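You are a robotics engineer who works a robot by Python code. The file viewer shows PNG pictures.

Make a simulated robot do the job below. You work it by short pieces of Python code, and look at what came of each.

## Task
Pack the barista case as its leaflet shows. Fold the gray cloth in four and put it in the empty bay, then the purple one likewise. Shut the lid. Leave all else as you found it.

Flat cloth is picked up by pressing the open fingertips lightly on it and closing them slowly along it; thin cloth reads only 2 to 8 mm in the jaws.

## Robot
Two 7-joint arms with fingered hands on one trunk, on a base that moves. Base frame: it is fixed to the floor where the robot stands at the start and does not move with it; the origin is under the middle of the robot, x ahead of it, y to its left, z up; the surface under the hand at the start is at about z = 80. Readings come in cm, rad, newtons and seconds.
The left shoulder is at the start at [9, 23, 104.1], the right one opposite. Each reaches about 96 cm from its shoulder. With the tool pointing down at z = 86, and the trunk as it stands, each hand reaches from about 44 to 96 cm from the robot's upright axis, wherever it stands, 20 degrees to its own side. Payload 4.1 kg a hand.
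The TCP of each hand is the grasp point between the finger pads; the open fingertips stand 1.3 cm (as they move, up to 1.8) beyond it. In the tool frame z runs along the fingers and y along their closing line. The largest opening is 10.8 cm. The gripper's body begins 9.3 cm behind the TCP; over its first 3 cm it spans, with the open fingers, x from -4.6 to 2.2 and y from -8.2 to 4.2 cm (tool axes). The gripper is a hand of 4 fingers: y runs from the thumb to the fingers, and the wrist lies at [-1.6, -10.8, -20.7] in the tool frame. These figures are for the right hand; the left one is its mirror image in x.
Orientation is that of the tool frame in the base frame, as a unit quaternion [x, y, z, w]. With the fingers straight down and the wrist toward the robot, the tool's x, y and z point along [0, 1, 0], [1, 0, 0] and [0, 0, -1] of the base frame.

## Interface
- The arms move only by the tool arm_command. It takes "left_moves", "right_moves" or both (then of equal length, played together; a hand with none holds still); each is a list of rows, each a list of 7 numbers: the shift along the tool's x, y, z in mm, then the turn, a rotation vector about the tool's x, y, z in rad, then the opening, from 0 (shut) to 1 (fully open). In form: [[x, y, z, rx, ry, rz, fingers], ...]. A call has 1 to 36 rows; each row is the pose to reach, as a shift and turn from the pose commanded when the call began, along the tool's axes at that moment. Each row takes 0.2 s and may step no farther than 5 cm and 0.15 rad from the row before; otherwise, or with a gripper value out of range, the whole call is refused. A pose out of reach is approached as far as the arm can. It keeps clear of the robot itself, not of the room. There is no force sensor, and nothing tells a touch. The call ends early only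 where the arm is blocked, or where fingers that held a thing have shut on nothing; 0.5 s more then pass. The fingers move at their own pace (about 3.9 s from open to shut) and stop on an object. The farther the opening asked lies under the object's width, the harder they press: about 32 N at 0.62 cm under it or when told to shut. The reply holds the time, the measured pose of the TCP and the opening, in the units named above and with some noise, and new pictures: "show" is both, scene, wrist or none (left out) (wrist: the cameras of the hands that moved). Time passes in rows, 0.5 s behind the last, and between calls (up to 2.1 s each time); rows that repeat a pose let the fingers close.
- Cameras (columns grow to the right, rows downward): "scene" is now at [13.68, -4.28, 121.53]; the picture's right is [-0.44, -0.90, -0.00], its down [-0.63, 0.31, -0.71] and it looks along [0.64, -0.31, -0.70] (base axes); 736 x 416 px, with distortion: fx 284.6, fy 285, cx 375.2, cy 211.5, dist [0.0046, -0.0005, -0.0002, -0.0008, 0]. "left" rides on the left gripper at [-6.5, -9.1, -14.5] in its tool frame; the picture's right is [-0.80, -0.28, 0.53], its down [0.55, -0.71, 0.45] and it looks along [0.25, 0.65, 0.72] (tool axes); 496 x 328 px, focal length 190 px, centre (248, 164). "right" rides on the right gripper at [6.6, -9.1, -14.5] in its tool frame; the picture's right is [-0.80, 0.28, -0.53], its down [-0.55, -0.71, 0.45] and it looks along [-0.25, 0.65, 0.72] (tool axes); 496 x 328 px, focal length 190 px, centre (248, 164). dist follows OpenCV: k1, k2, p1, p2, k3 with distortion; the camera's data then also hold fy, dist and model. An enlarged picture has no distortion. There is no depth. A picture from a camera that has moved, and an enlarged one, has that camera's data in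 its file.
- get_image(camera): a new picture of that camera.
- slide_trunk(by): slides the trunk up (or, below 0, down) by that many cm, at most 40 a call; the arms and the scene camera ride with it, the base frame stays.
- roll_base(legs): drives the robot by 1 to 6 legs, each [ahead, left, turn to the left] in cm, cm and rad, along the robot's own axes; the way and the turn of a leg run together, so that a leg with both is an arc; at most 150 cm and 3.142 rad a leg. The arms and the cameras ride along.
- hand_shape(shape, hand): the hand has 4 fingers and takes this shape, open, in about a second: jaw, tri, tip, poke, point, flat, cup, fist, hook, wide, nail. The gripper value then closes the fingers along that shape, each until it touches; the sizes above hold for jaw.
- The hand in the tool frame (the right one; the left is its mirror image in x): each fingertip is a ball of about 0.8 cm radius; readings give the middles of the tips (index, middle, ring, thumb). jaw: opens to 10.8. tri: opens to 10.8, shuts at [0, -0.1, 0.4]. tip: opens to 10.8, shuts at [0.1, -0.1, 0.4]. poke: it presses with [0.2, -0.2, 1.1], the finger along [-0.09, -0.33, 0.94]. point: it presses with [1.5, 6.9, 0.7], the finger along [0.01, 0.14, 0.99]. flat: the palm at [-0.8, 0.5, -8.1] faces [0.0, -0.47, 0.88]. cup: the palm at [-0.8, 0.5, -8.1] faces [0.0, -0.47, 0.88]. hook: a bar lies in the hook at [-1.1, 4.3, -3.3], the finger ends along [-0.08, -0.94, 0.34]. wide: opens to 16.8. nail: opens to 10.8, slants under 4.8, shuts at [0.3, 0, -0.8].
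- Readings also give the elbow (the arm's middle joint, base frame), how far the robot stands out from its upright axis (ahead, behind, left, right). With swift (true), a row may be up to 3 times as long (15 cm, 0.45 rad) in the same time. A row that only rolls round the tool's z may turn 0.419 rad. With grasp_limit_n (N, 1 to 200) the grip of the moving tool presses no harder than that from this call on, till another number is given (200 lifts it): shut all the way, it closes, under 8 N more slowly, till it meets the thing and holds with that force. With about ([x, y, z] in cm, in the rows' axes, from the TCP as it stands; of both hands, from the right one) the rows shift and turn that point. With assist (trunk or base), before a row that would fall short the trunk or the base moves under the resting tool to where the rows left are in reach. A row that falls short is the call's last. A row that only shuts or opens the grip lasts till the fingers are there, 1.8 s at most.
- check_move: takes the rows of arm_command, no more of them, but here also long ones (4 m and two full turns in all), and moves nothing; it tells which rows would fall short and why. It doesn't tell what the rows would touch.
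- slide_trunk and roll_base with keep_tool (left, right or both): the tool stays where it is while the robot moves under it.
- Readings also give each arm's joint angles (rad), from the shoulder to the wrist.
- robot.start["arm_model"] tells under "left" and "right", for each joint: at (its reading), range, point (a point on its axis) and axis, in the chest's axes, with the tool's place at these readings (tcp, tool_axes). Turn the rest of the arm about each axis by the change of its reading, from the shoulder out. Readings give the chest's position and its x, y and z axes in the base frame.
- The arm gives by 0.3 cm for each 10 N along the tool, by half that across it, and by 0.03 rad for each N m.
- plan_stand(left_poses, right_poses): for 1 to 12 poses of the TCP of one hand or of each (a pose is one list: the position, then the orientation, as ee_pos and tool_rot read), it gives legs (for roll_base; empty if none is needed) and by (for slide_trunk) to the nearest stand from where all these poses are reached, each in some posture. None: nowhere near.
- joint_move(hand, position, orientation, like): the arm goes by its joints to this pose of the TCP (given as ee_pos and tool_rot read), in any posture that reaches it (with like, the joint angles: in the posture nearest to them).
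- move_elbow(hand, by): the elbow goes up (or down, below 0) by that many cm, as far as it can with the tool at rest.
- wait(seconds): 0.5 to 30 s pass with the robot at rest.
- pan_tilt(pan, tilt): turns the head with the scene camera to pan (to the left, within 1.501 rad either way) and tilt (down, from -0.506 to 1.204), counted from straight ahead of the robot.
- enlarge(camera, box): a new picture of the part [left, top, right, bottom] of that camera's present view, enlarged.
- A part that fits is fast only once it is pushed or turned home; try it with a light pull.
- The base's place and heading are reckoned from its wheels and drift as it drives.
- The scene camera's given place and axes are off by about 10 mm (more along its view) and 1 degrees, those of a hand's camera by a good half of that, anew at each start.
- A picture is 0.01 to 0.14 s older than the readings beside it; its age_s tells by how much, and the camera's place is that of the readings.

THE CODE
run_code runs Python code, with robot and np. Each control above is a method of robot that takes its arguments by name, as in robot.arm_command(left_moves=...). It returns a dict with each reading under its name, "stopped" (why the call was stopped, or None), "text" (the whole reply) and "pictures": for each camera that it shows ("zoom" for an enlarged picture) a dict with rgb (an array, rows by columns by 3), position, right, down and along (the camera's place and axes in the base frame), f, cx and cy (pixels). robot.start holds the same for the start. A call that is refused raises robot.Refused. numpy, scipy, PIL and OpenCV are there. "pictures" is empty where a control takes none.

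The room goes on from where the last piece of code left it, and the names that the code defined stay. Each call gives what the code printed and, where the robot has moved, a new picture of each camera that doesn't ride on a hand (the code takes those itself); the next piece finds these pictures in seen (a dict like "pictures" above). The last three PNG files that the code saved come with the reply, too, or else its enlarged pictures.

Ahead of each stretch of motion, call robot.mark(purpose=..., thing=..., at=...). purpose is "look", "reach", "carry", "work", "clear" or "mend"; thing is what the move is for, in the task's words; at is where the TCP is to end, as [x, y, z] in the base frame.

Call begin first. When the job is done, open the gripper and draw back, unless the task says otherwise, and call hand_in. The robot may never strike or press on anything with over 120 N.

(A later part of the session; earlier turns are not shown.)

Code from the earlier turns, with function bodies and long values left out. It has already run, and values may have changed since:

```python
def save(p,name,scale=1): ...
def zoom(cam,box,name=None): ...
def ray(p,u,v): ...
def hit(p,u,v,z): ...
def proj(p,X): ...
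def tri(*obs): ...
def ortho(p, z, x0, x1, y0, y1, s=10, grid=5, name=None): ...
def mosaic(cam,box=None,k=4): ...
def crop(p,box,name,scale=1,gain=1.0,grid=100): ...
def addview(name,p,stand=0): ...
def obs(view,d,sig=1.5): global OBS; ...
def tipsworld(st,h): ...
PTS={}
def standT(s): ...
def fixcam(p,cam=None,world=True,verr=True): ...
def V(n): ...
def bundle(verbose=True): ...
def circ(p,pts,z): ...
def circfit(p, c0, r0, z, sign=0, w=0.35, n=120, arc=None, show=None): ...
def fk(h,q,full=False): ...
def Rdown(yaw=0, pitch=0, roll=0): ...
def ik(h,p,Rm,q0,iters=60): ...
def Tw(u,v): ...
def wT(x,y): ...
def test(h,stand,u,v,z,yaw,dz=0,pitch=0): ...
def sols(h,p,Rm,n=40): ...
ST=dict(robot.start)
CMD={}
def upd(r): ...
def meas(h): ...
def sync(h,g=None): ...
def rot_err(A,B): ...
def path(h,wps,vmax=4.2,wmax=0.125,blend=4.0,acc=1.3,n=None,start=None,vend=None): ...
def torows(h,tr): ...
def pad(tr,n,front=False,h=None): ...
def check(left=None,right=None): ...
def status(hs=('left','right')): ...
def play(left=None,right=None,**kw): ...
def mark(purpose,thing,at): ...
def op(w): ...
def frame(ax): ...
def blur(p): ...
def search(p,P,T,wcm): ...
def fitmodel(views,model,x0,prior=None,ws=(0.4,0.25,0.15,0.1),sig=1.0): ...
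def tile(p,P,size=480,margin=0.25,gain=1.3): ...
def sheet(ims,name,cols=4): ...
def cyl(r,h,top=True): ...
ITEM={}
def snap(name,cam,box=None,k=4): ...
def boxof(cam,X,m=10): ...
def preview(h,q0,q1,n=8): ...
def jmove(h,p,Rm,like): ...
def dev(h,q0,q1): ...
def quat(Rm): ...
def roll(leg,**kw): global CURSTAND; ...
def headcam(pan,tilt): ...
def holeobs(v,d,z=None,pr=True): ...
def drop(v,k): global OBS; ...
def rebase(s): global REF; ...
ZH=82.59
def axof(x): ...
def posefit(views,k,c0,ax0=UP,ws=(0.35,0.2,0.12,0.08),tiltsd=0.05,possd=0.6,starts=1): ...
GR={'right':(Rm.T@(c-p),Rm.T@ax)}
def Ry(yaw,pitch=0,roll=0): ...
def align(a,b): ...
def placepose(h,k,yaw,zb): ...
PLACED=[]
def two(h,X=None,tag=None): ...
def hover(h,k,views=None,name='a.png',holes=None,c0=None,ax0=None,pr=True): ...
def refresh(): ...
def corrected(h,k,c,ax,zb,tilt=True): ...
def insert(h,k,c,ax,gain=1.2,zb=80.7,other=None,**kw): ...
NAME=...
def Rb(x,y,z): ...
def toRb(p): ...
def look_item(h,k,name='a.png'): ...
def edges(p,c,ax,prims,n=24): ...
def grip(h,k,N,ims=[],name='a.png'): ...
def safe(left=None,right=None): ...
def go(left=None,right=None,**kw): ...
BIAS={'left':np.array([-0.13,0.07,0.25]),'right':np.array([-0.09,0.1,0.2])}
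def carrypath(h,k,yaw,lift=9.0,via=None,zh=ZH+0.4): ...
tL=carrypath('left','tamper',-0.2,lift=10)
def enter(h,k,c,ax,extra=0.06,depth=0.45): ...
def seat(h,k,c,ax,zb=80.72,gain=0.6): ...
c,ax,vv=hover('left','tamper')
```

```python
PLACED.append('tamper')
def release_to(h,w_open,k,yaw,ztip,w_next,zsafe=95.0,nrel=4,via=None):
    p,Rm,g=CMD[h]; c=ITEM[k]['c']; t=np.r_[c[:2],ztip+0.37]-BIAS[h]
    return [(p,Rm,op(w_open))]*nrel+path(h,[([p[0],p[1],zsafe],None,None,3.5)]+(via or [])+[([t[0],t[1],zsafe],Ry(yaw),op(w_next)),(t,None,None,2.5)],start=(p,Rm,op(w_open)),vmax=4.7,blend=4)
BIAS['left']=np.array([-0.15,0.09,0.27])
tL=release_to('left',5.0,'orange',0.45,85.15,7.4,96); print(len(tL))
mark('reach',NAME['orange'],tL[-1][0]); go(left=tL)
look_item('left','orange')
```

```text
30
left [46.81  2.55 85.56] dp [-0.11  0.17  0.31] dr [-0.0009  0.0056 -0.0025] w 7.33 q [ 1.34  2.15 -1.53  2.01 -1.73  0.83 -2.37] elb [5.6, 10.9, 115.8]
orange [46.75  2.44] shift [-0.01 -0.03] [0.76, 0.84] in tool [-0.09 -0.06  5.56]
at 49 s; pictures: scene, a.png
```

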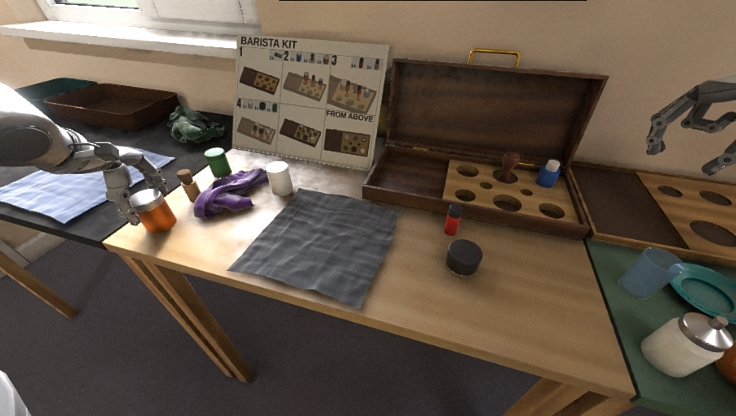

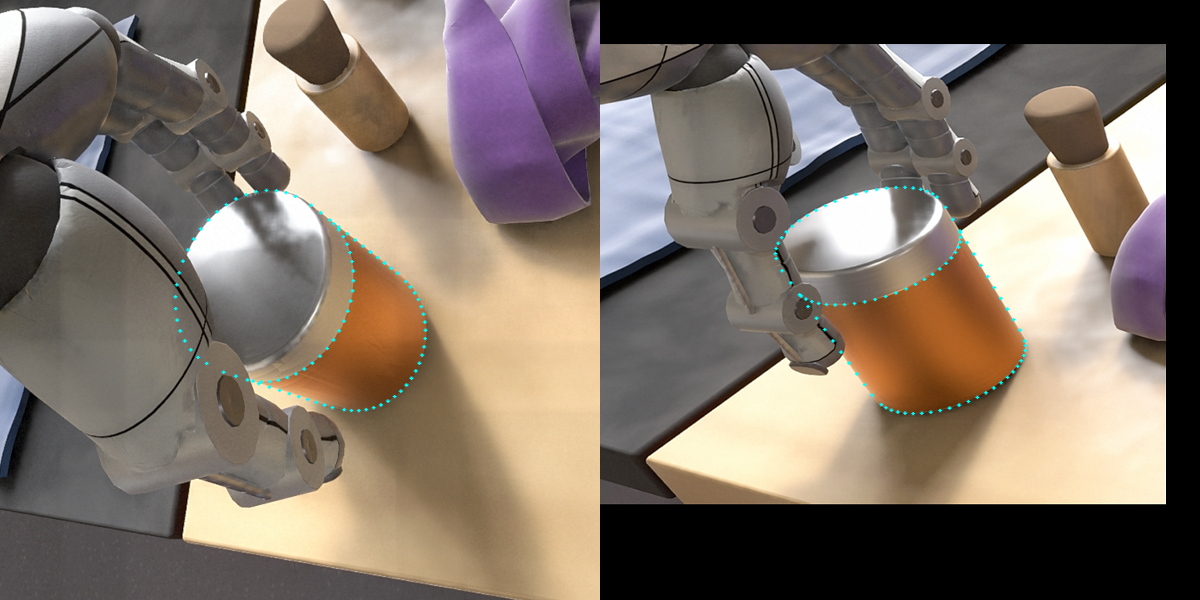

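```python
grip('left','orange',16,name='b.png')
def carrypath(h,k,yaw,lift=9.0,via=None,zh=ZH+0.4,bias=None):
    p,Rm,g=CMD[h]; pp,Rp=placepose(h,k,yaw,zh); pp=pp-(BIASC[h] if bias is None else bias); z=p[2]+lift
    w=[([p[0],p[1],z],None,None)]+(via or [])+[([pp[0],pp[1],z],Rp,None),(pp+[0,0,2.0],None,None,2.5),(pp,None,None,1.2)]
    return path(h,w,vmax=4.7,blend=4)
BIASC={'left':np.array([-0.05,-0.08,0.1]),'right':np.array([-0.15,0.1,0.2])}
assert 3.8<ST['left_grip_width']<5.8
tL=carrypath('left','orange',-0.15,lift=11); print(len(tL))
mark('carry',NAME['orange'],tL[-1][0]); go(left=tL)
c,ax,vv=hover('left','orange')
```

```text
left [46.82  2.56 85.56] dp [-0.1   0.18  0.31] dr [-0.0005  0.0028 -0.0025] w 4.59 q [ 1.34  2.15 -1.53  2.01 -1.73  0.82 -2.37] elb [5.6, 10.9, 115.8]
[[-0.98, 3.04, 0.45], [0.85, 3.1, 0.39], [2.73, -0.76, -6.61], [0.32, -3.22, 0.27]]
foot [46.75  2.4  80.05] axis [-0.003  0.     1.   ] [0.71, 0.78] in tool [-0.14 -0.1   5.51]
24
left [ 74.42 -60.62  88.48] dp [-0.14  0.07  0.08] dr [ 0.0018 -0.0015 -0.0045] w 4.52 q [ 1.67  0.48 -1.29  0.92 -1.86  1.14 -2.44] elb [46.1, -27.9, 109.0]
foot [ 74.347 -60.612  82.915] minus hole [0.002 0.251 0.329] axis [-0.0028 -0.0095  1.    ] inl [0.51, 0.91] | wrist-view shift [-0.04 -0.03 -0.03] | vs prior [ 0.08  0.09 -0.06]
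at 57 s; pictures: scene, b.png, a.png
```

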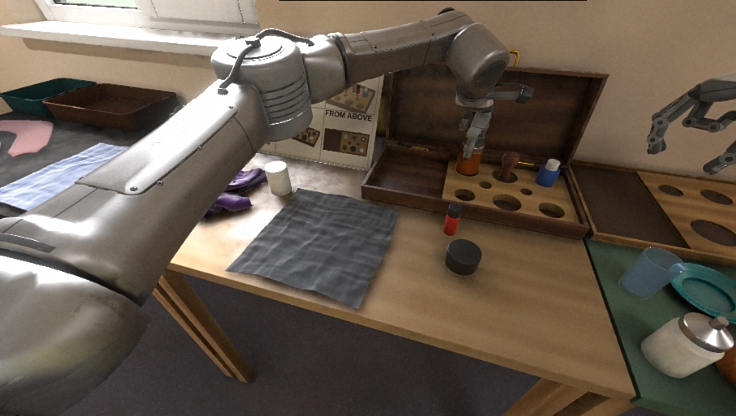

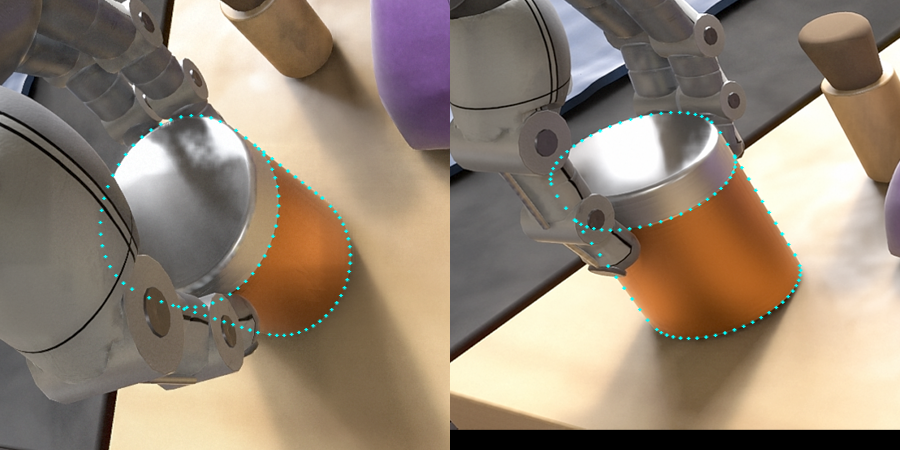

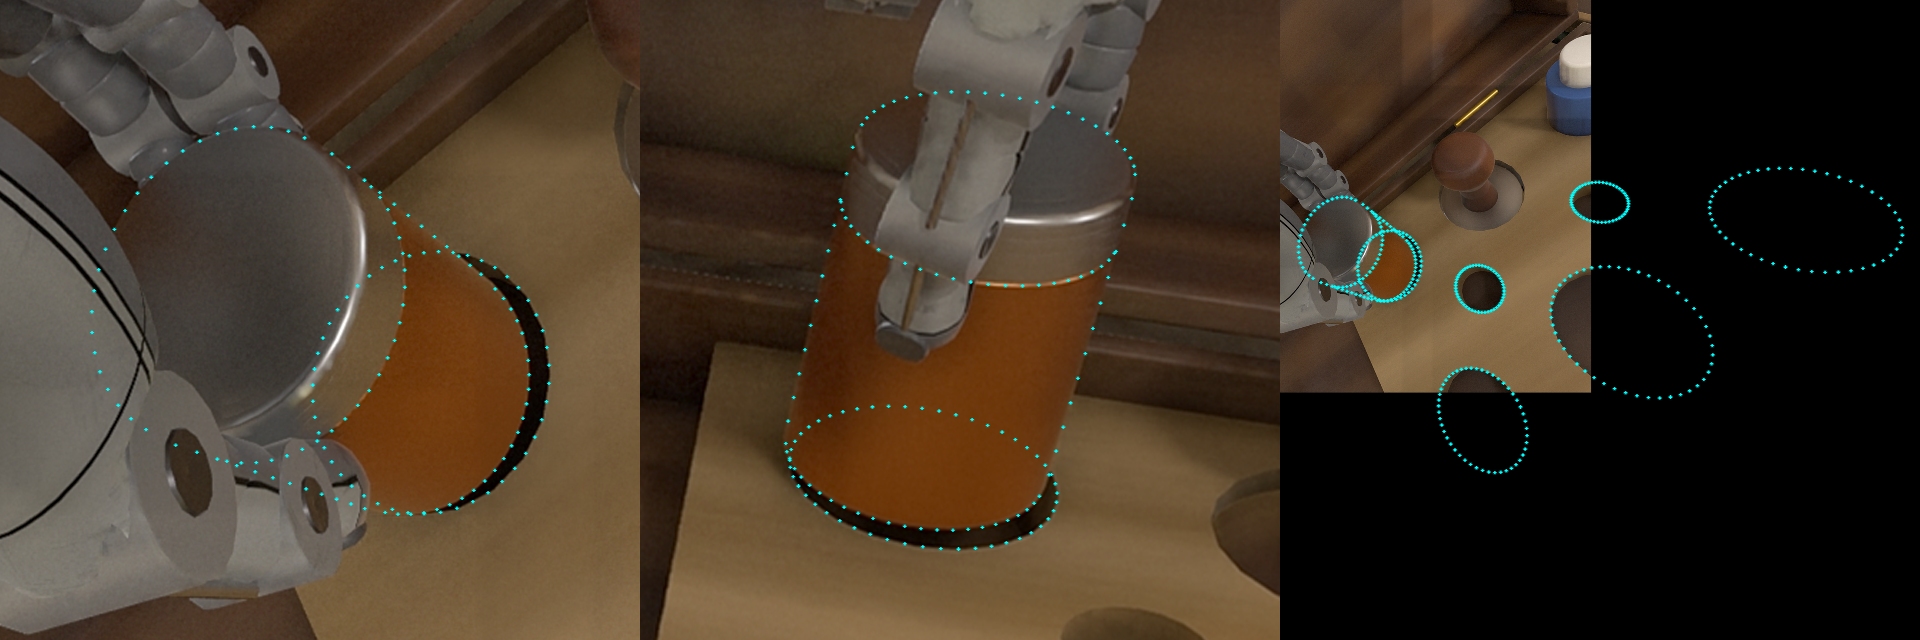

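```python
BIASC['left']=np.array([-0.1,0.09,0.1])
def put(h,k,c,ax,extra=0.0):
    c,ax,vv=enter(h,k,c,ax,extra=extra)
    if c[2]<ZH-0.25 and np.linalg.norm(c[:2]-PTS['H'+k][:2])<0.3:
        seat(h,k,c,ax,gain=0.4); c,ax,vv=hover(h,k,name='b.png'); return c,ax,True
    print('NOT ENTERED'); return c,ax,False
c,ax,ok=put('left','orange',c,ax)
```

```text
left [ 74.39 -60.83  87.7 ] dp [-0.16  0.12  0.08] dr [ 0.0018 -0.0015 -0.0045] w 4.46 q [ 1.66  0.47 -1.3   0.92 -1.86  1.13 -2.43] elb [46.1, -28.1, 108.7]
went down 0.78 of 0.78
foot [ 74.414 -60.9    82.182] minus hole [ 0.069 -0.037 -0.404] axis [-0.0189  0.0064  0.9998] inl [0.45, 0.85] | wrist-view shift [-0.04 -0.03 -0.04] | vs prior [ 0.1  -0.08  0.05]
left [ 74.37 -60.84  86.41] dp [-0.2   0.11  0.25] dr [ 0.0002 -0.0027 -0.0045] w 4.46 q [ 1.64  0.47 -1.31  0.93 -1.88  1.12 -2.42] elb [46.21, -28.1, 108.0]
went down 1.29 of 1.46
foot [ 74.605 -60.883  80.844] minus hole [ 0.259 -0.019 -1.743] axis [-0.0403  0.0015  0.9992] inl [0.4, 0.85] | wrist-view shift [-0.04 -0.03 -0.05] | vs prior [ 0.2   0.04 -0.05]
at 61 s; pictures: scene, a.png, b.png
```

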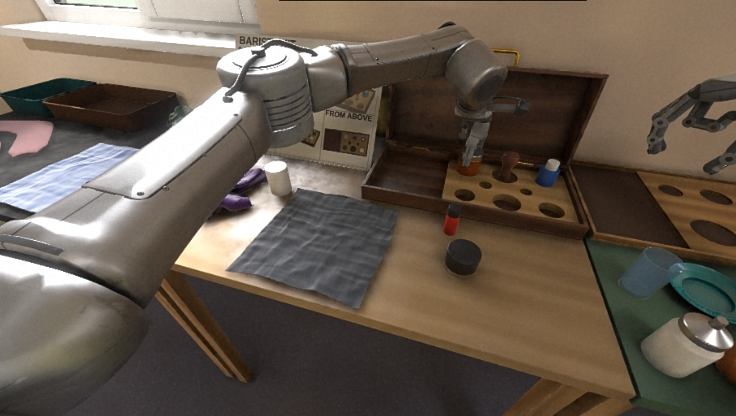

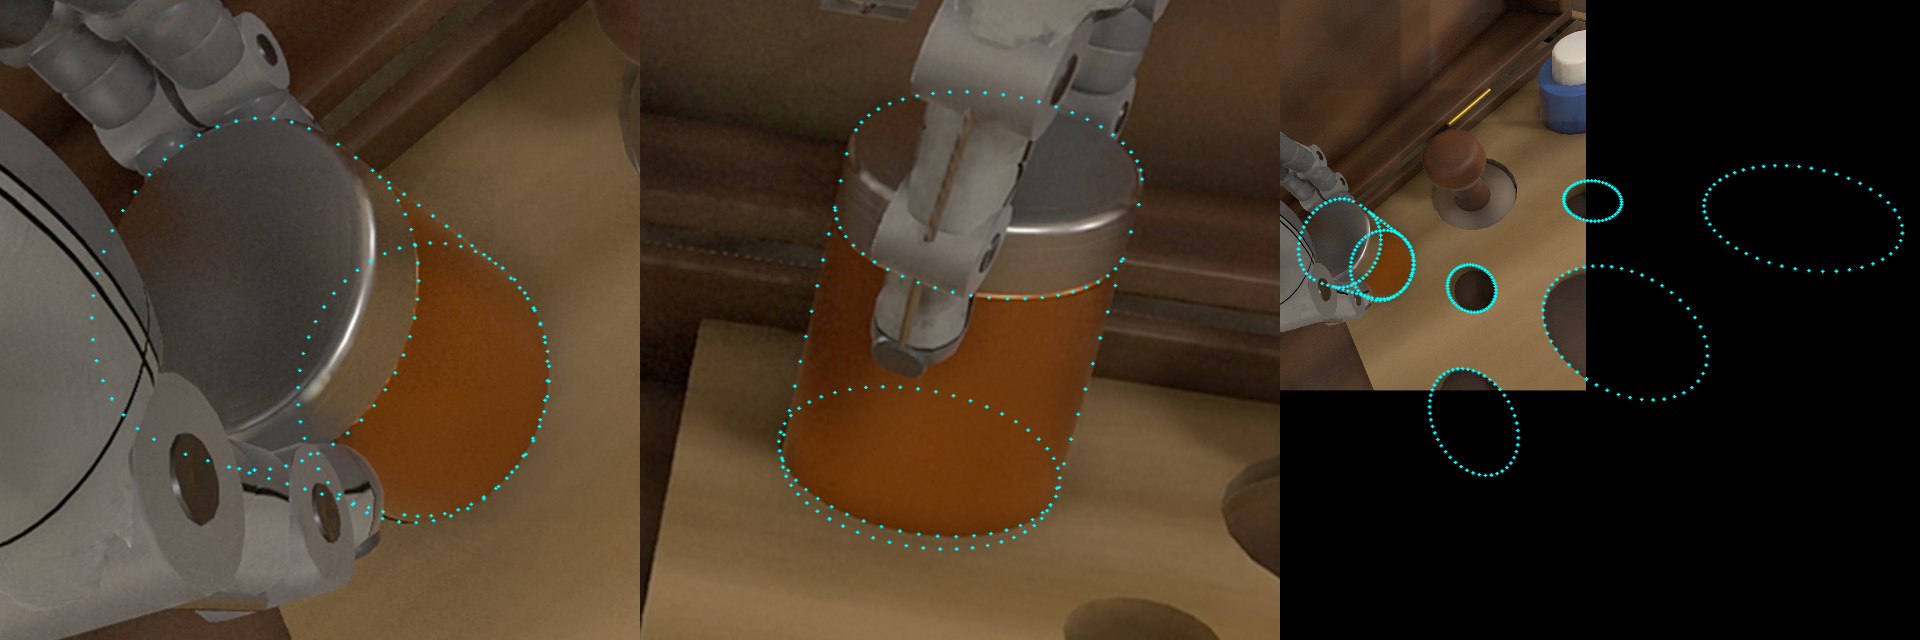

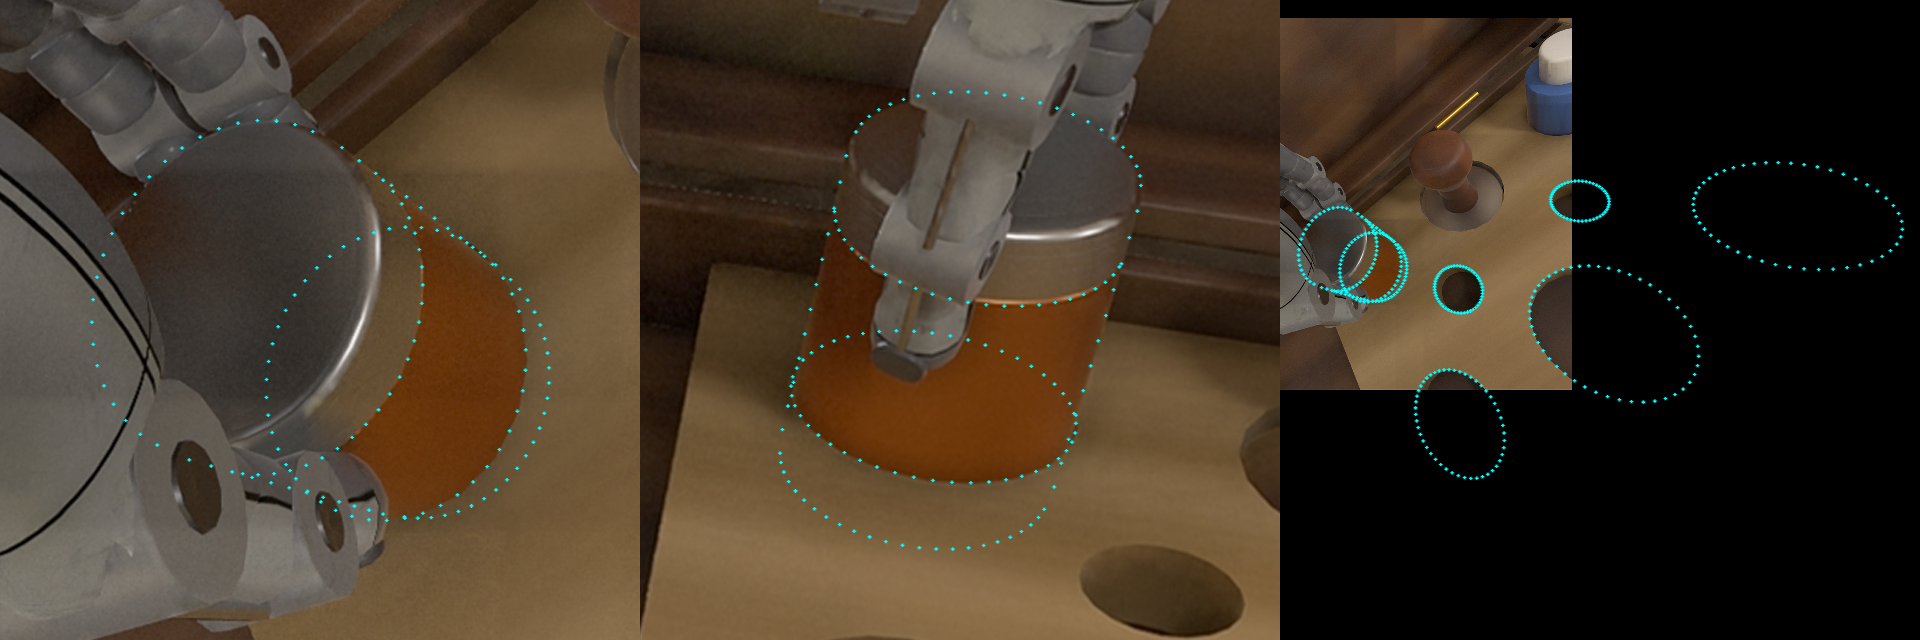

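```python
PLACED.append('orange')
def q_along(h,tr,q=None,every=4):
    q=np.array(ST[h+'_joint angles']) if q is None else q; Cx=np.array(ST['chest axes']).T; cp=np.array(ST['chest position'])
    for i,t in enumerate(tr):
        q,e=ik(h,Cx.T@(t[0]-cp),Cx.T@t[1],q,60)
        if i%every==every-1 or i==len(tr)-1: print('   ',toRb(t[0]).round(),q.round(2),round(e,1),fk(h,q,True)[2][3].round())
    return q
rc=ITEM['red']['c']; bc=ITEM['black']['c']; Hr=PTS['Hred']; Hb=PTS['Hblack']
for yaw in (1.4,1.6):
    tr=path('right',[([rc[0],rc[1],95],Ry(yaw),None),([rc[0],rc[1],85.5],None,None),([rc[0],rc[1],94],None,None),([Hr[0],Hr[1],94],Ry(1.3),None),([Hr[0],Hr[1],86],None,None),([Hr[0],Hr[1],95],None,None),([bc[0],bc[1],94],Ry(yaw+0.1),None),([bc[0],bc[1],83.5],None,None),([bc[0],bc[1],93],None,None),([Hb[0],Hb[1],93],Ry(1.45),None),([Hb[0],Hb[1],84],None,None)],blend=0.5)
    print(yaw,len(tr)); q_along('right',tr,every=7)
    try: safe(right=tr); print('ok')
    except Exception as e: print(e)
```

```text
1.4 43
    [ 61. -11.  96.] [ 1.35  1.   -0.88  1.53 -1.31  1.29  2.76] 0.0 [ 39. -46.   4.]
    [60. -2. 94.] [ 1.39  0.8  -0.93  1.49 -1.33  1.28  2.7 ] 0.0 [ 43. -40.   3.]
    [ 74. -17.  86.] [ 1.29  0.79 -0.92  0.93 -1.27  1.34  2.17] 0.0 [ 43. -41.  -1.]
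    [56. -7. 94.] [ 1.32  0.93 -0.87  1.62 -1.27  1.31  2.64] 0.0 [ 41. -45.   2.]
    [53. -5. 93.] [ 1.31  0.92 -0.88  1.73 -1.29  1.28  2.71] 0.0 [ 41. -44.   1.]
    [ 69. -12.  85.] [ 1.23  0.8  -0.91  1.14 -1.28  1.32  2.2 ] 0.0 [ 42. -42.  -3.]
    [ 69. -12.  84.] [ 1.22  0.8  -0.92  1.14 -1.28  1.32  2.19] 0.0 [ 42. -42.  -3.]
ok
1.6 43
    [ 61. -11.  96.] [ 1.34  0.97 -0.87  1.48 -1.26  1.34  2.6 ] 0.0 [ 40. -46.   3.]
    [60. -2. 94.] [ 1.39  0.76 -0.91  1.41 -1.25  1.36  2.47] 0.0 [ 44. -39.   2.]
    [ 74. -17.  86.] [ 1.29  0.79 -0.92  0.93 -1.27  1.33  2.17] 0.0 [ 43. -41.  -1.]
    [56. -7. 94.] [ 1.32  0.89 -0.86  1.56 -1.21  1.38  2.48] 0.0 [ 41. -44.   1.]
    [53. -5. 93.] [ 1.3   0.87 -0.87  1.66 -1.22  1.35  2.51] 0.0 [ 42. -43.   1.]
    [ 69. -12.  85.] [ 1.23  0.8  -0.92  1.14 -1.28  1.32  2.2 ] 0.0 [ 42. -42.  -3.]
    [ 69. -12.  84.] [ 1.22  0.8  -0.92  1.14 -1.28  1.31  2.19] 0.0 [ 42. -42.  -3.]
ok
at 61 s; pictures: scene
```

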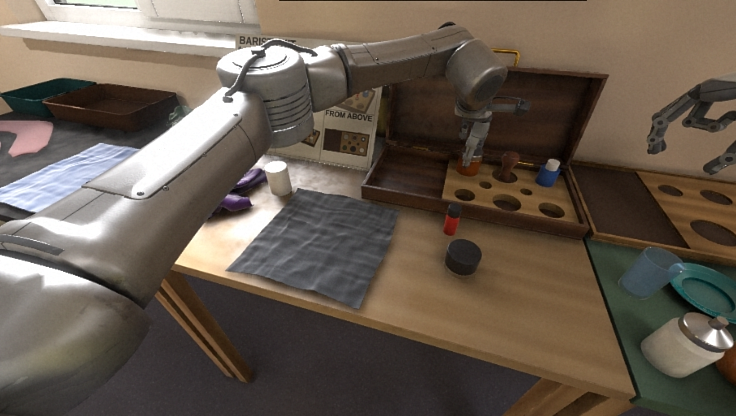

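```python
tL=release_to('left',6.6,'brush',0.4,84.2,4.8,96)
rc=ITEM['red']['c']; t=np.r_[rc[:2],84.6+0.37]-BIAS['right']
tR=path('right',[([t[0],t[1],95],Ry(1.5),op(4.4)),(t,None,None,2.5)],vmax=4.4)
print(len(tL),len(tR)); n=max(len(tL),len(tR)+13)
mark('reach',NAME['red'],t); go(left=tL,right=pad(tR,n,True,'right'))
look_item('right','red','a.png'); look_item('left','brush','b.png')
```

```text
28 15
left [55.62  0.74 84.59] dp [-0.08  0.17  0.29] dr [ 0.0016 -0.0012 -0.0025] w 4.85 q [ 1.2   1.91 -1.35  1.82 -1.74  0.84 -2.38] elb [14.5, 11.0, 114.0]
right [ 54.43 -56.32  84.83] dp [-0.13  0.05  0.06] dr [-0.0086 -0.0052  0.0037] w 4.46 q [ 1.25  0.76 -0.96  1.52 -1.39  1.21  2.56] elb [33.8, -92.8, 98.11]
red [ 54.43 -56.21] shift [-0.03  0.05] [0.84, 0.77] in tool [0.05 0.14 4.83]
brush [55.54  0.62] shift [-0.01 -0.04] [0.71, 0.61] in tool [-0.1  -0.12  4.59]
at 69 s; pictures: scene, a.png, b.png
```

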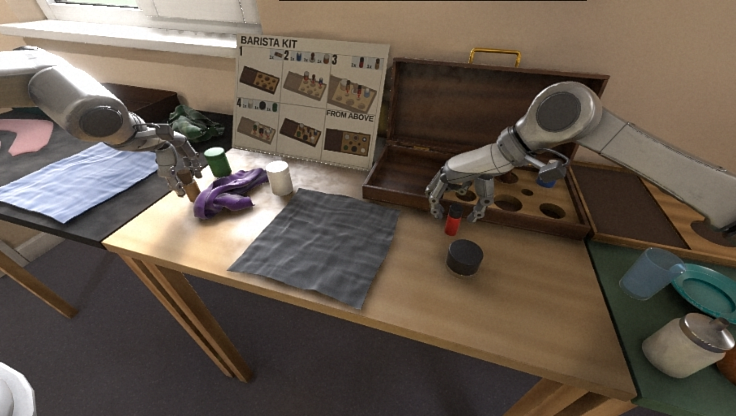

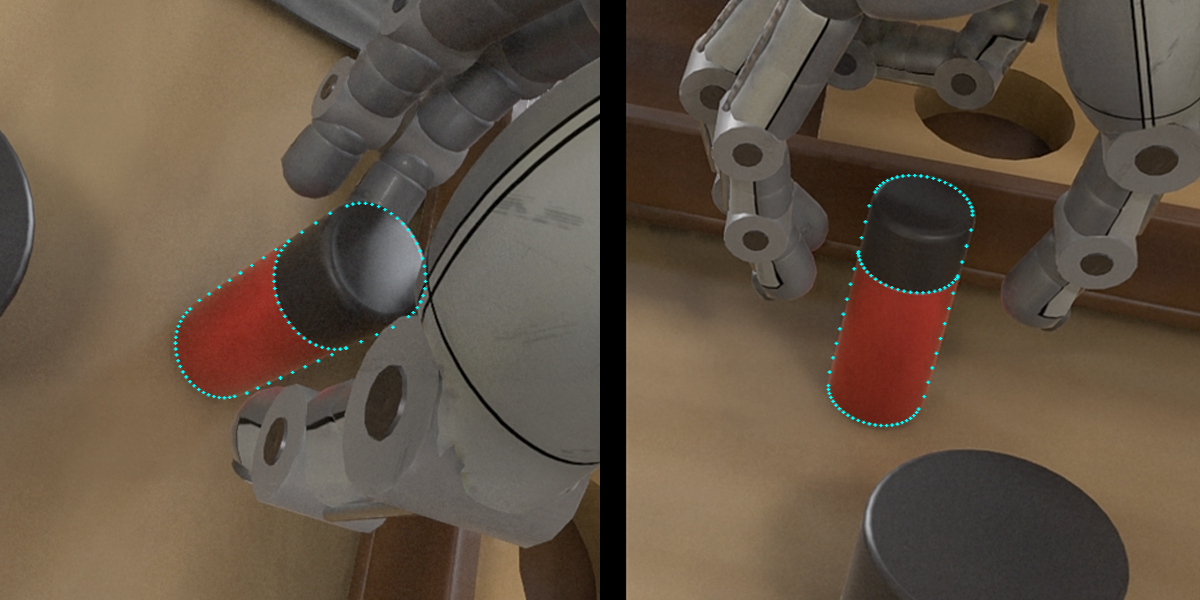

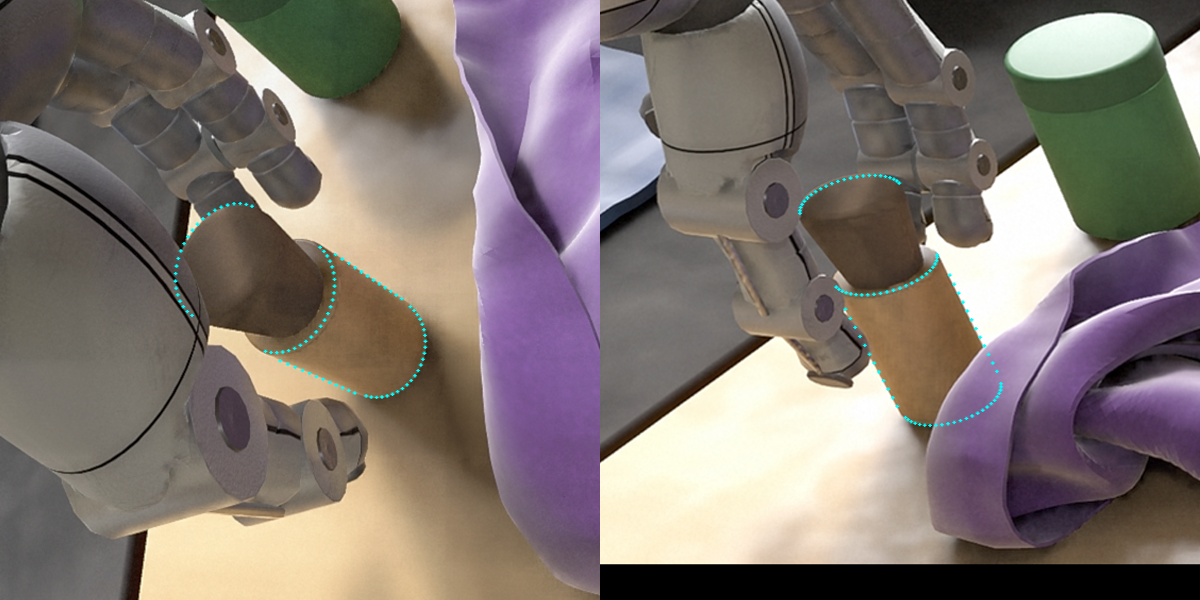

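```python
def seat_in_hand(h,k):
    c0=ITEM[k]['c']; X=[c0+[a,b,z] for a in(-5,5) for b in(-5,5) for z in(0,10)]
    vv=two(h,X); c,ax,inl,Ps=posefit(vv,k,c0,starts=3); p,Rm=meas(h); GR[h]=(Rm.T@(c-p),Rm.T@ax)
    print(k,'foot',c.round(2),'axis',ax.round(3),inl,'in tool',GR[h][0].round(2),ST[h+'_fingertips'])
    return [tile(a,b,450,0.4) for a,b in zip(vv,Ps)]
mark('reach',NAME['red'],CMD['right'][0])
play(left=[(*CMD['left'][:2],0.0)],right=[(*CMD['right'][:2],0.0)],grasp_limit_n=12)
sheet(seat_in_hand('right','red')+seat_in_hand('left','brush'),'a.png',4)
```

```text
left [55.62  0.75 84.59] dp [-0.08  0.18  0.29] dr [ 0.0016 -0.0012 -0.0025] w 2.01 q [ 1.2   1.91 -1.35  1.82 -1.74  0.84 -2.38] elb [14.5, 11.0, 114.0]
right [ 54.42 -56.31  84.85] dp [-0.14  0.06  0.08] dr [-0.0086 -0.0052  0.0037] w 1.72 q [ 1.25  0.76 -0.96  1.52 -1.39  1.21  2.56] elb [33.8, -92.8, 98.11]
red foot [ 54.27 -56.46  80.08] axis [0.016 0.021 1.   ] [0.75, 0.82] in tool [ 0.15 -0.14  4.77] [[0.92, 1.37, 0.34], [-1.02, 1.53, 0.43], [-2.65, -0.78, -6.46], [-0.12, -1.9, 0.28]]
brush foot [55.38  0.63 80.09] axis [ 0.016 -0.021  1.   ] [0.6, 0.6] in tool [-0.06 -0.27  4.5 ] [[-0.95, 1.54, 0.3], [0.89, 1.53, 0.47], [2.69, -0.68, -6.65], [0.09, -2.1, 0.28]]
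at 71 s; pictures: scene, a.png
```

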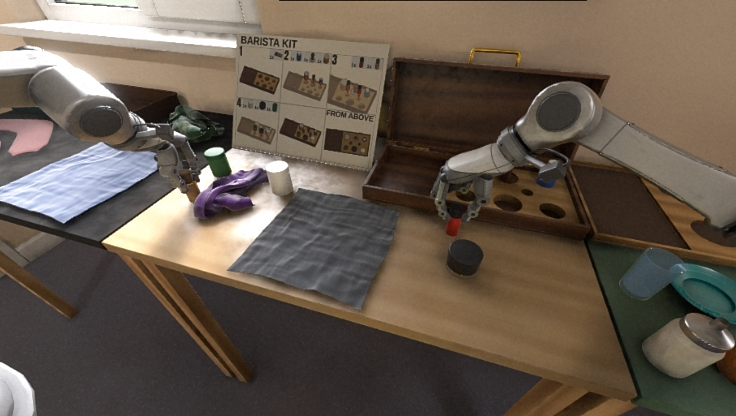

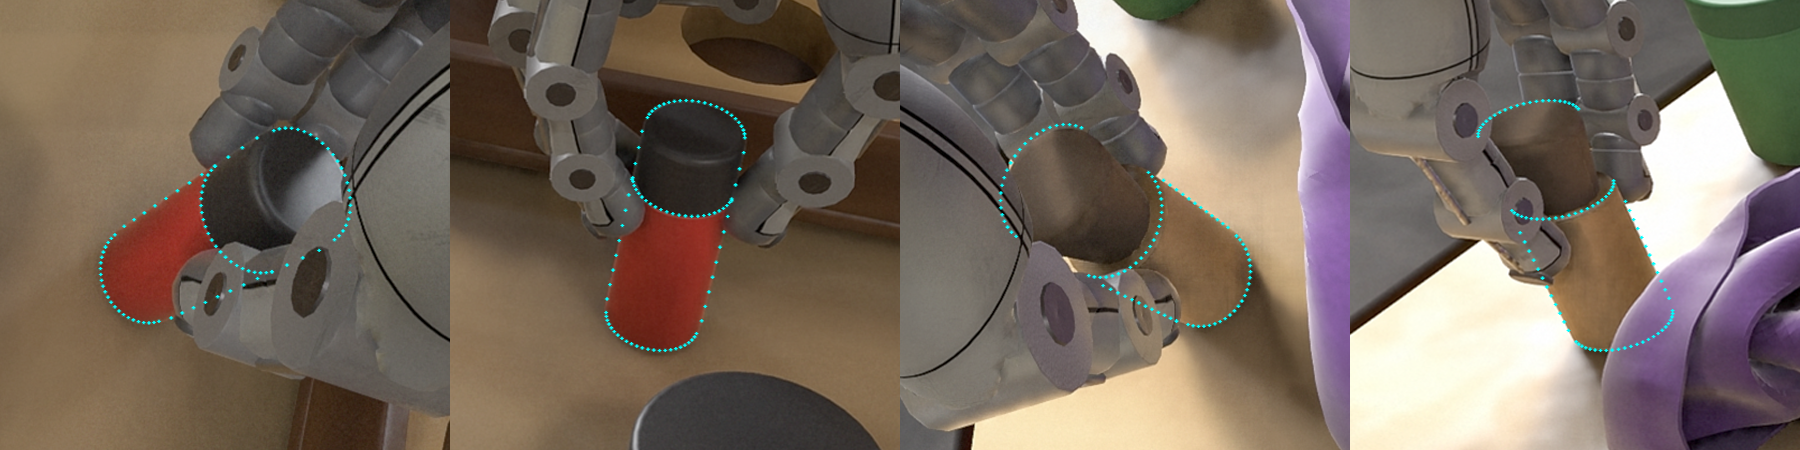

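```python
BIASC['right']=np.array([-0.13,0.08,0.1])
tR=carrypath('right','red',1.35,lift=7.5)
p=CMD['left'][0]; tL=path('left',[(p+[0,0,11],None,None),(Rb(63,26,96),Ry(0.1),None)],blend=5)
mark('carry',NAME['red'],tR[-1][0]); go(left=tL,right=tR)
c,ax,vv=hover('right','red')
```

```text
left [ 61.88 -29.24  96.25] dp [-0.11  0.17  0.25] dr [ 0.0028 -0.0029  0.001 ] w 1.88 q [ 1.62  1.34 -1.24  1.79 -1.77  1.32 -2.18] elb [33.6, 1.1, 114.8]
right [ 67.62 -73.26  87.81] dp [-0.07  0.04  0.15] dr [-0.0089 -0.0016  0.0003] w 1.62 q [ 1.31  0.8  -0.92  0.94 -1.25  1.36  2.12] elb [33.6, -93.5, 100.7]
foot [ 67.656 -73.373  82.985] minus hole [ 0.174 -0.11   0.396] axis [-0.0049  0.0116  0.9999] inl [0.89, 0.91] | wrist-view shift [-0.05  0.   -0.02] | vs prior [ 0.11 -0.03 -0.06]
at 75 s; pictures: scene, a.png
```

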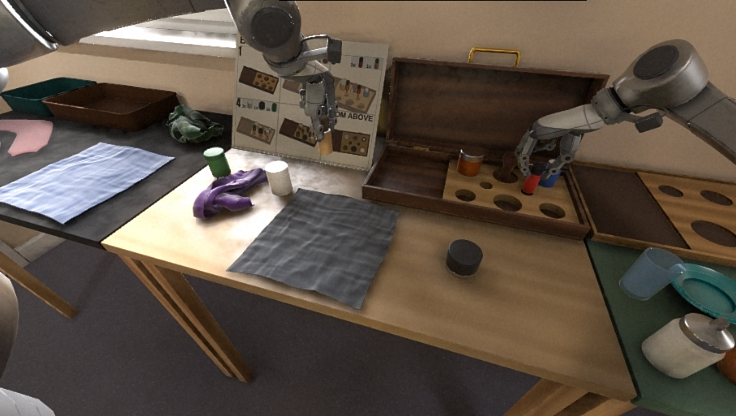

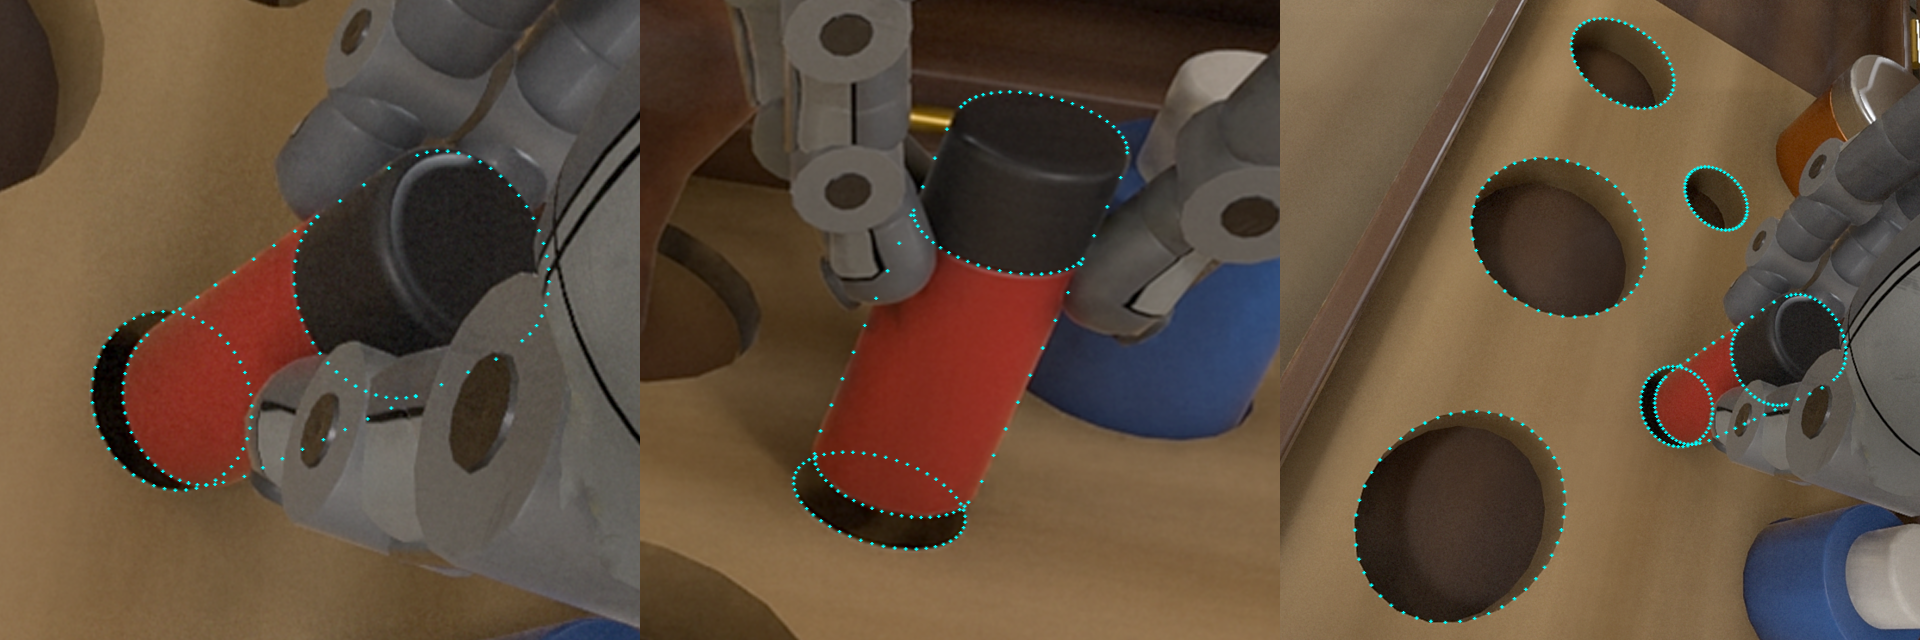

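```python
c,ax,ok=put('right','red',c,ax)
```

```text
right [ 67.46 -73.16  87.02] dp [-0.06  0.03  0.21] dr [-0.0089 -0.0016  0.0003] w 1.58 q [ 1.29  0.8  -0.92  0.95 -1.26  1.34  2.12] elb [33.49, -93.7, 100.3]
went down 0.79 of 0.85
foot [ 67.555 -73.245  82.193] minus hole [ 0.072  0.018 -0.397] axis [-0.0155  0.0061  0.9999] inl [0.85, 0.84] | wrist-view shift [-0.06  0.02 -0.02] | vs prior [ 0.06  0.03 -0.  ]
right [ 67.44 -73.19  85.62] dp [-0.08  0.02  0.28] dr [-0.0089 -0.0016 -0.0017] w 1.58 q [ 1.27  0.8  -0.92  0.96 -1.26  1.33  2.11] elb [33.3, -93.8, 99.5]
went down 1.40 of 1.47
foot [ 67.578 -73.224  80.838] minus hole [ 0.095  0.038 -1.752] axis [-0.0305 -0.0098  0.9995] inl [0.79, 0.81] | wrist-view shift [-0.04  0.02 -0.03] | vs prior [0.04 0.05 0.04]
at 77 s; pictures: scene, a.png, b.png
```

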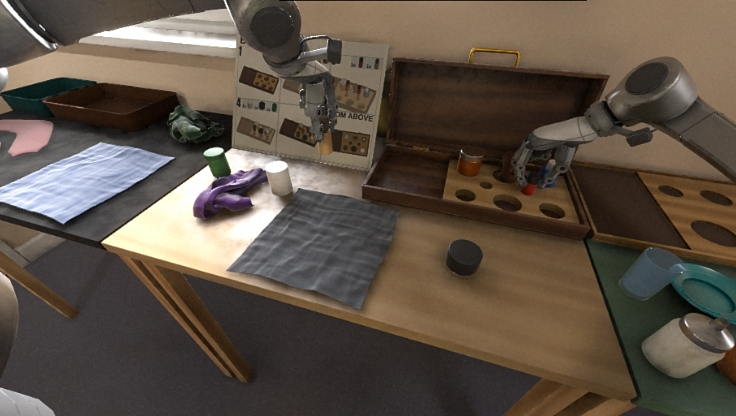

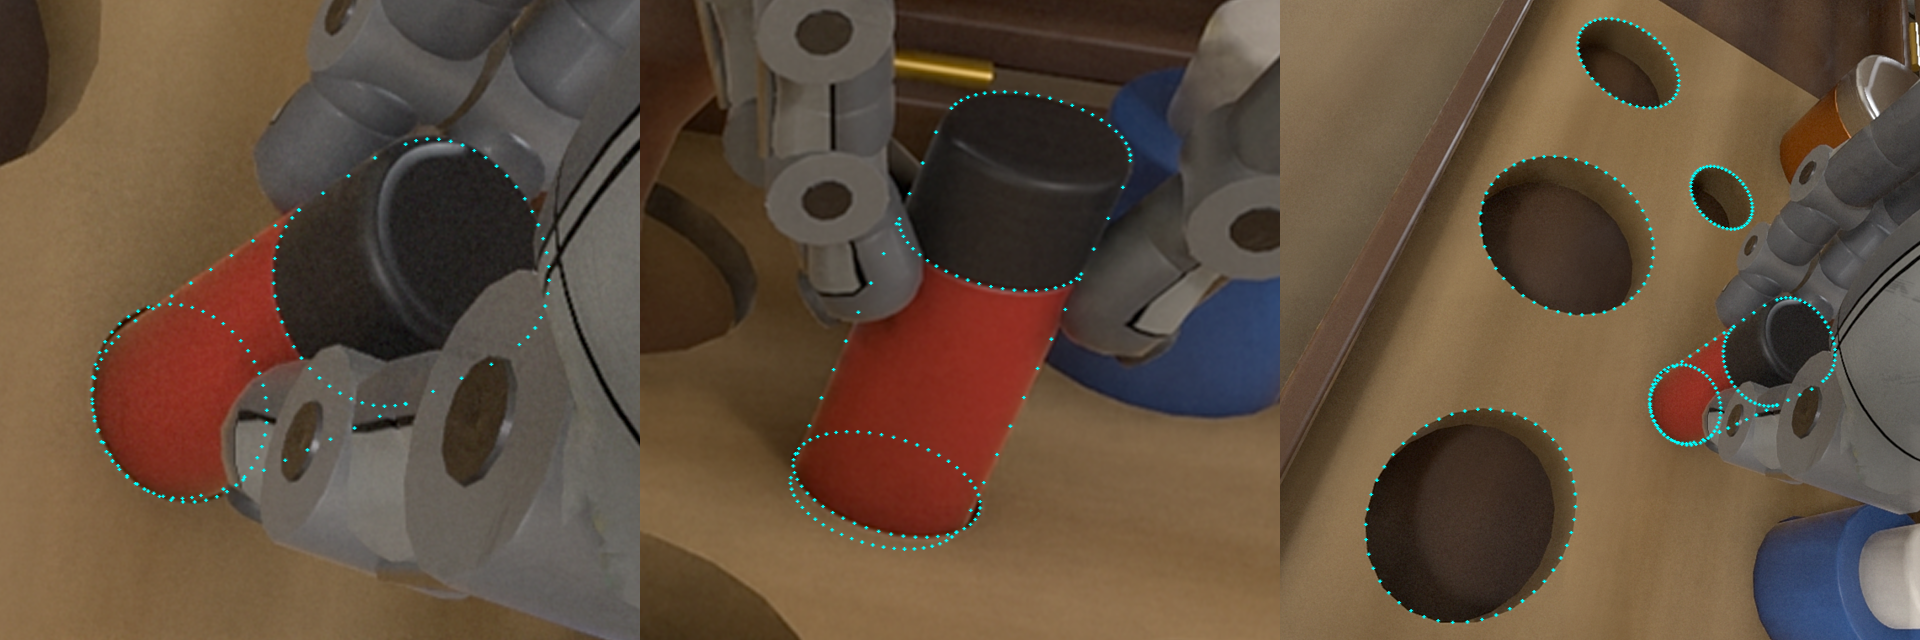

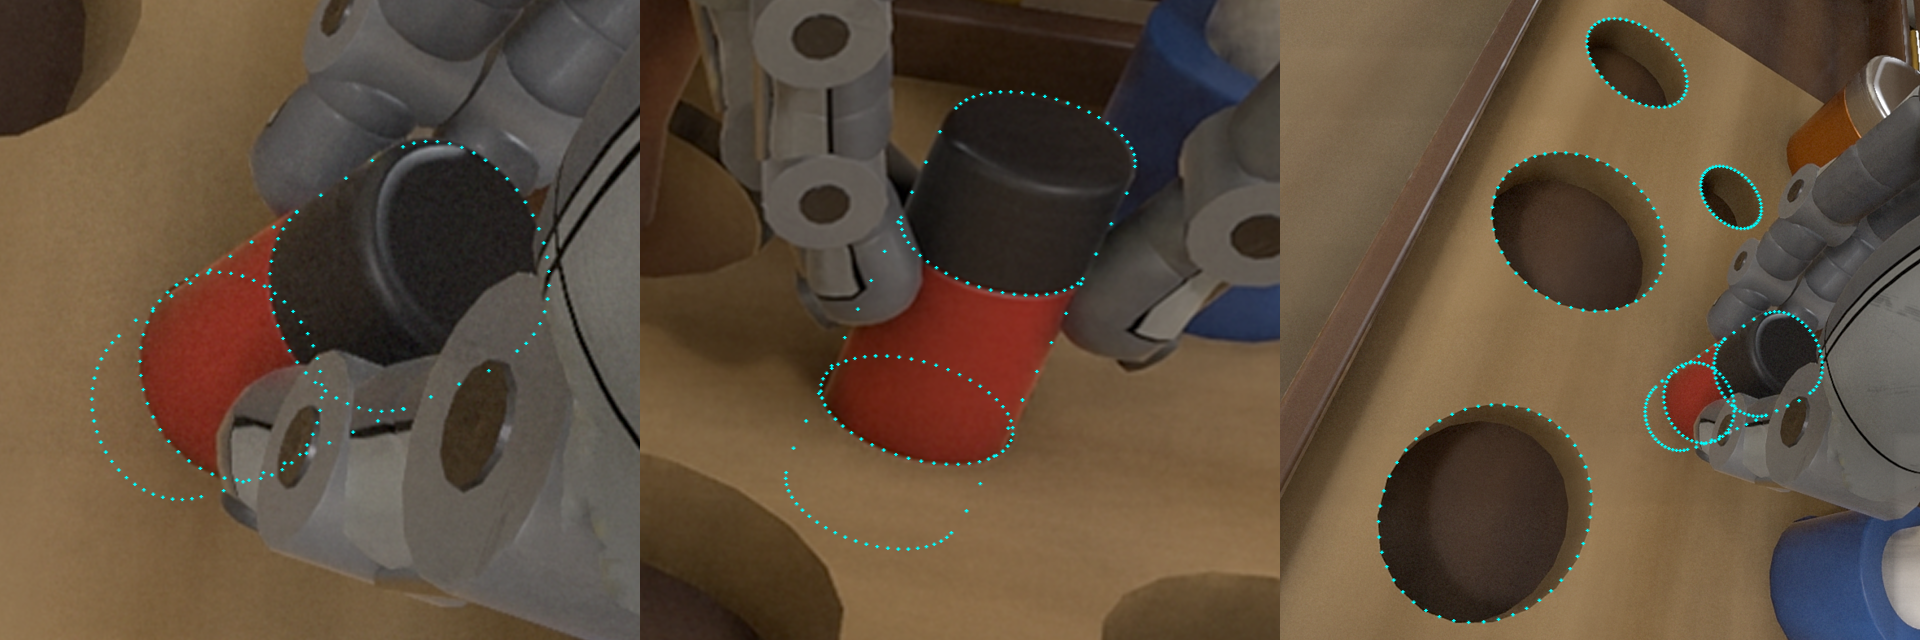

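```python
PLACED.append('red')
p,Rm,g=CMD['right']
tR=[(p,Rm,op(3.7))]*4+path('right',[([p[0],p[1],94],None,None,3.2),(Rb(54,-25,96),Ry(1.35),op(7.7))],start=(p,Rm,op(3.7)))
pp,Rp=placepose('left','brush',-0.25,ZH+0.4); pp=pp-BIASC['left']-[0.06,0,0]
tL=path('left',[([pp[0],pp[1],96.2],Rp,None),(pp+[0,0,2.5],None,None,2.5),(pp,None,None,1.2)])
print(len(tR),len(tL))
mark('carry',NAME['brush'],pp); go(left=pad(tL,len(tL)+9,True,'left'),right=tR)
c,ax,vv=hover('left','brush')
```

```text
15 16
left [ 68.78 -64.42  87.47] dp [-0.15  0.15  0.08] dr [ 0.0007 -0.0002 -0.0005] w 1.88 q [ 1.66  0.49 -1.29  1.12 -1.9   1.13 -2.33] elb [46.2, -27.4, 108.8]
right [ 46.43 -78.79  96.08] dp [-0.06  0.03  0.08] dr [-0.0003 -0.002   0.0043] w 7.69 q [ 1.11  1.32 -0.71  1.7  -1.09  1.38  2.44] elb [18.3, -106.5, 104.4]
foot [ 68.623 -64.541  82.872] minus hole [-0.001  0.004  0.284] axis [0.002  0.0099 0.9999] inl [0.71, 0.82] | wrist-view shift [-0.05 -0.01 -0.05] | vs prior [ 0.11 -0.06 -0.09]
at 85 s; pictures: scene, a.png
```

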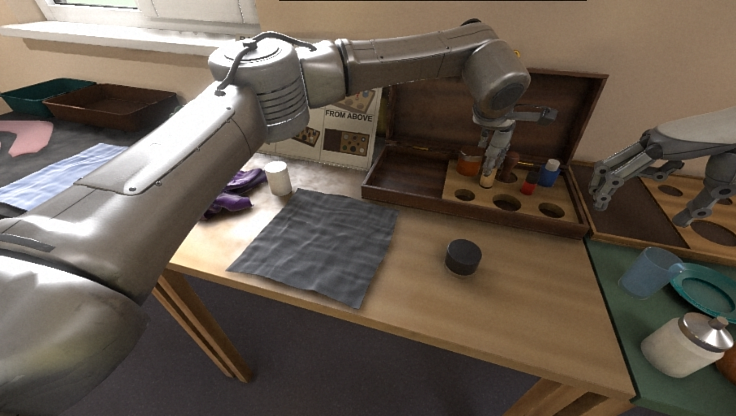

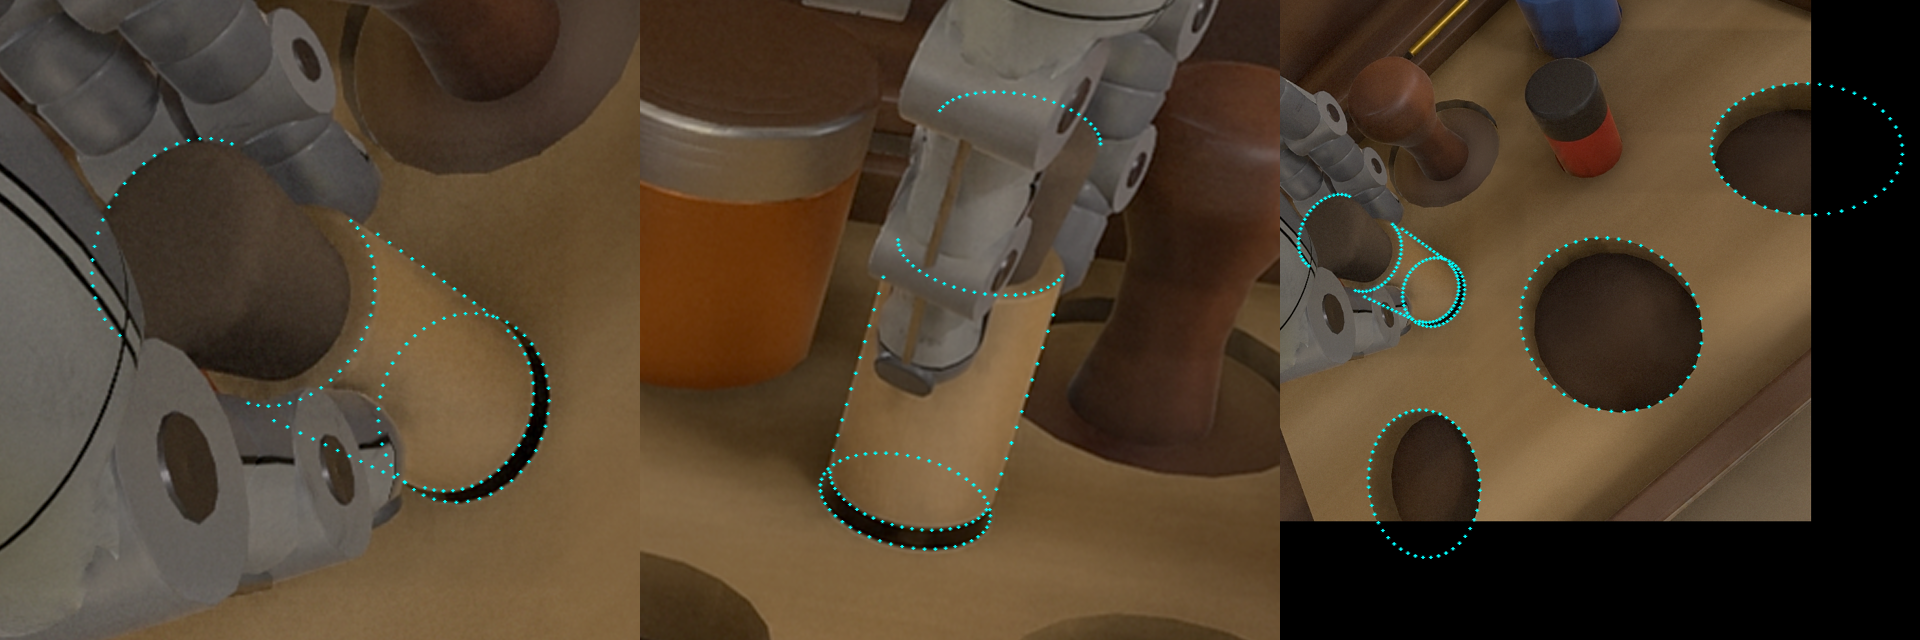

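```python
seat('left','brush',c,ax,gain=0.3); c,ax,vv=hover('left','brush')
```

```text
left [ 68.76 -64.44  85.42] dp [-0.17  0.14  0.18] dr [ 0.0018 -0.0019 -0.0005] w 1.88 q [ 1.63  0.48 -1.31  1.13 -1.92  1.11 -2.31] elb [46.3, -27.4, 107.8]
went down 2.05 of 2.15
foot [ 68.747 -64.518  80.771] minus hole [ 0.122  0.026 -1.818] axis [-0.0107 -0.0001  0.9999] inl [0.6, 0.76] | wrist-view shift [-0.05  0.   -0.05] | vs prior [ 0.14  0.04 -0.05]
at 86 s; pictures: scene, a.png
```

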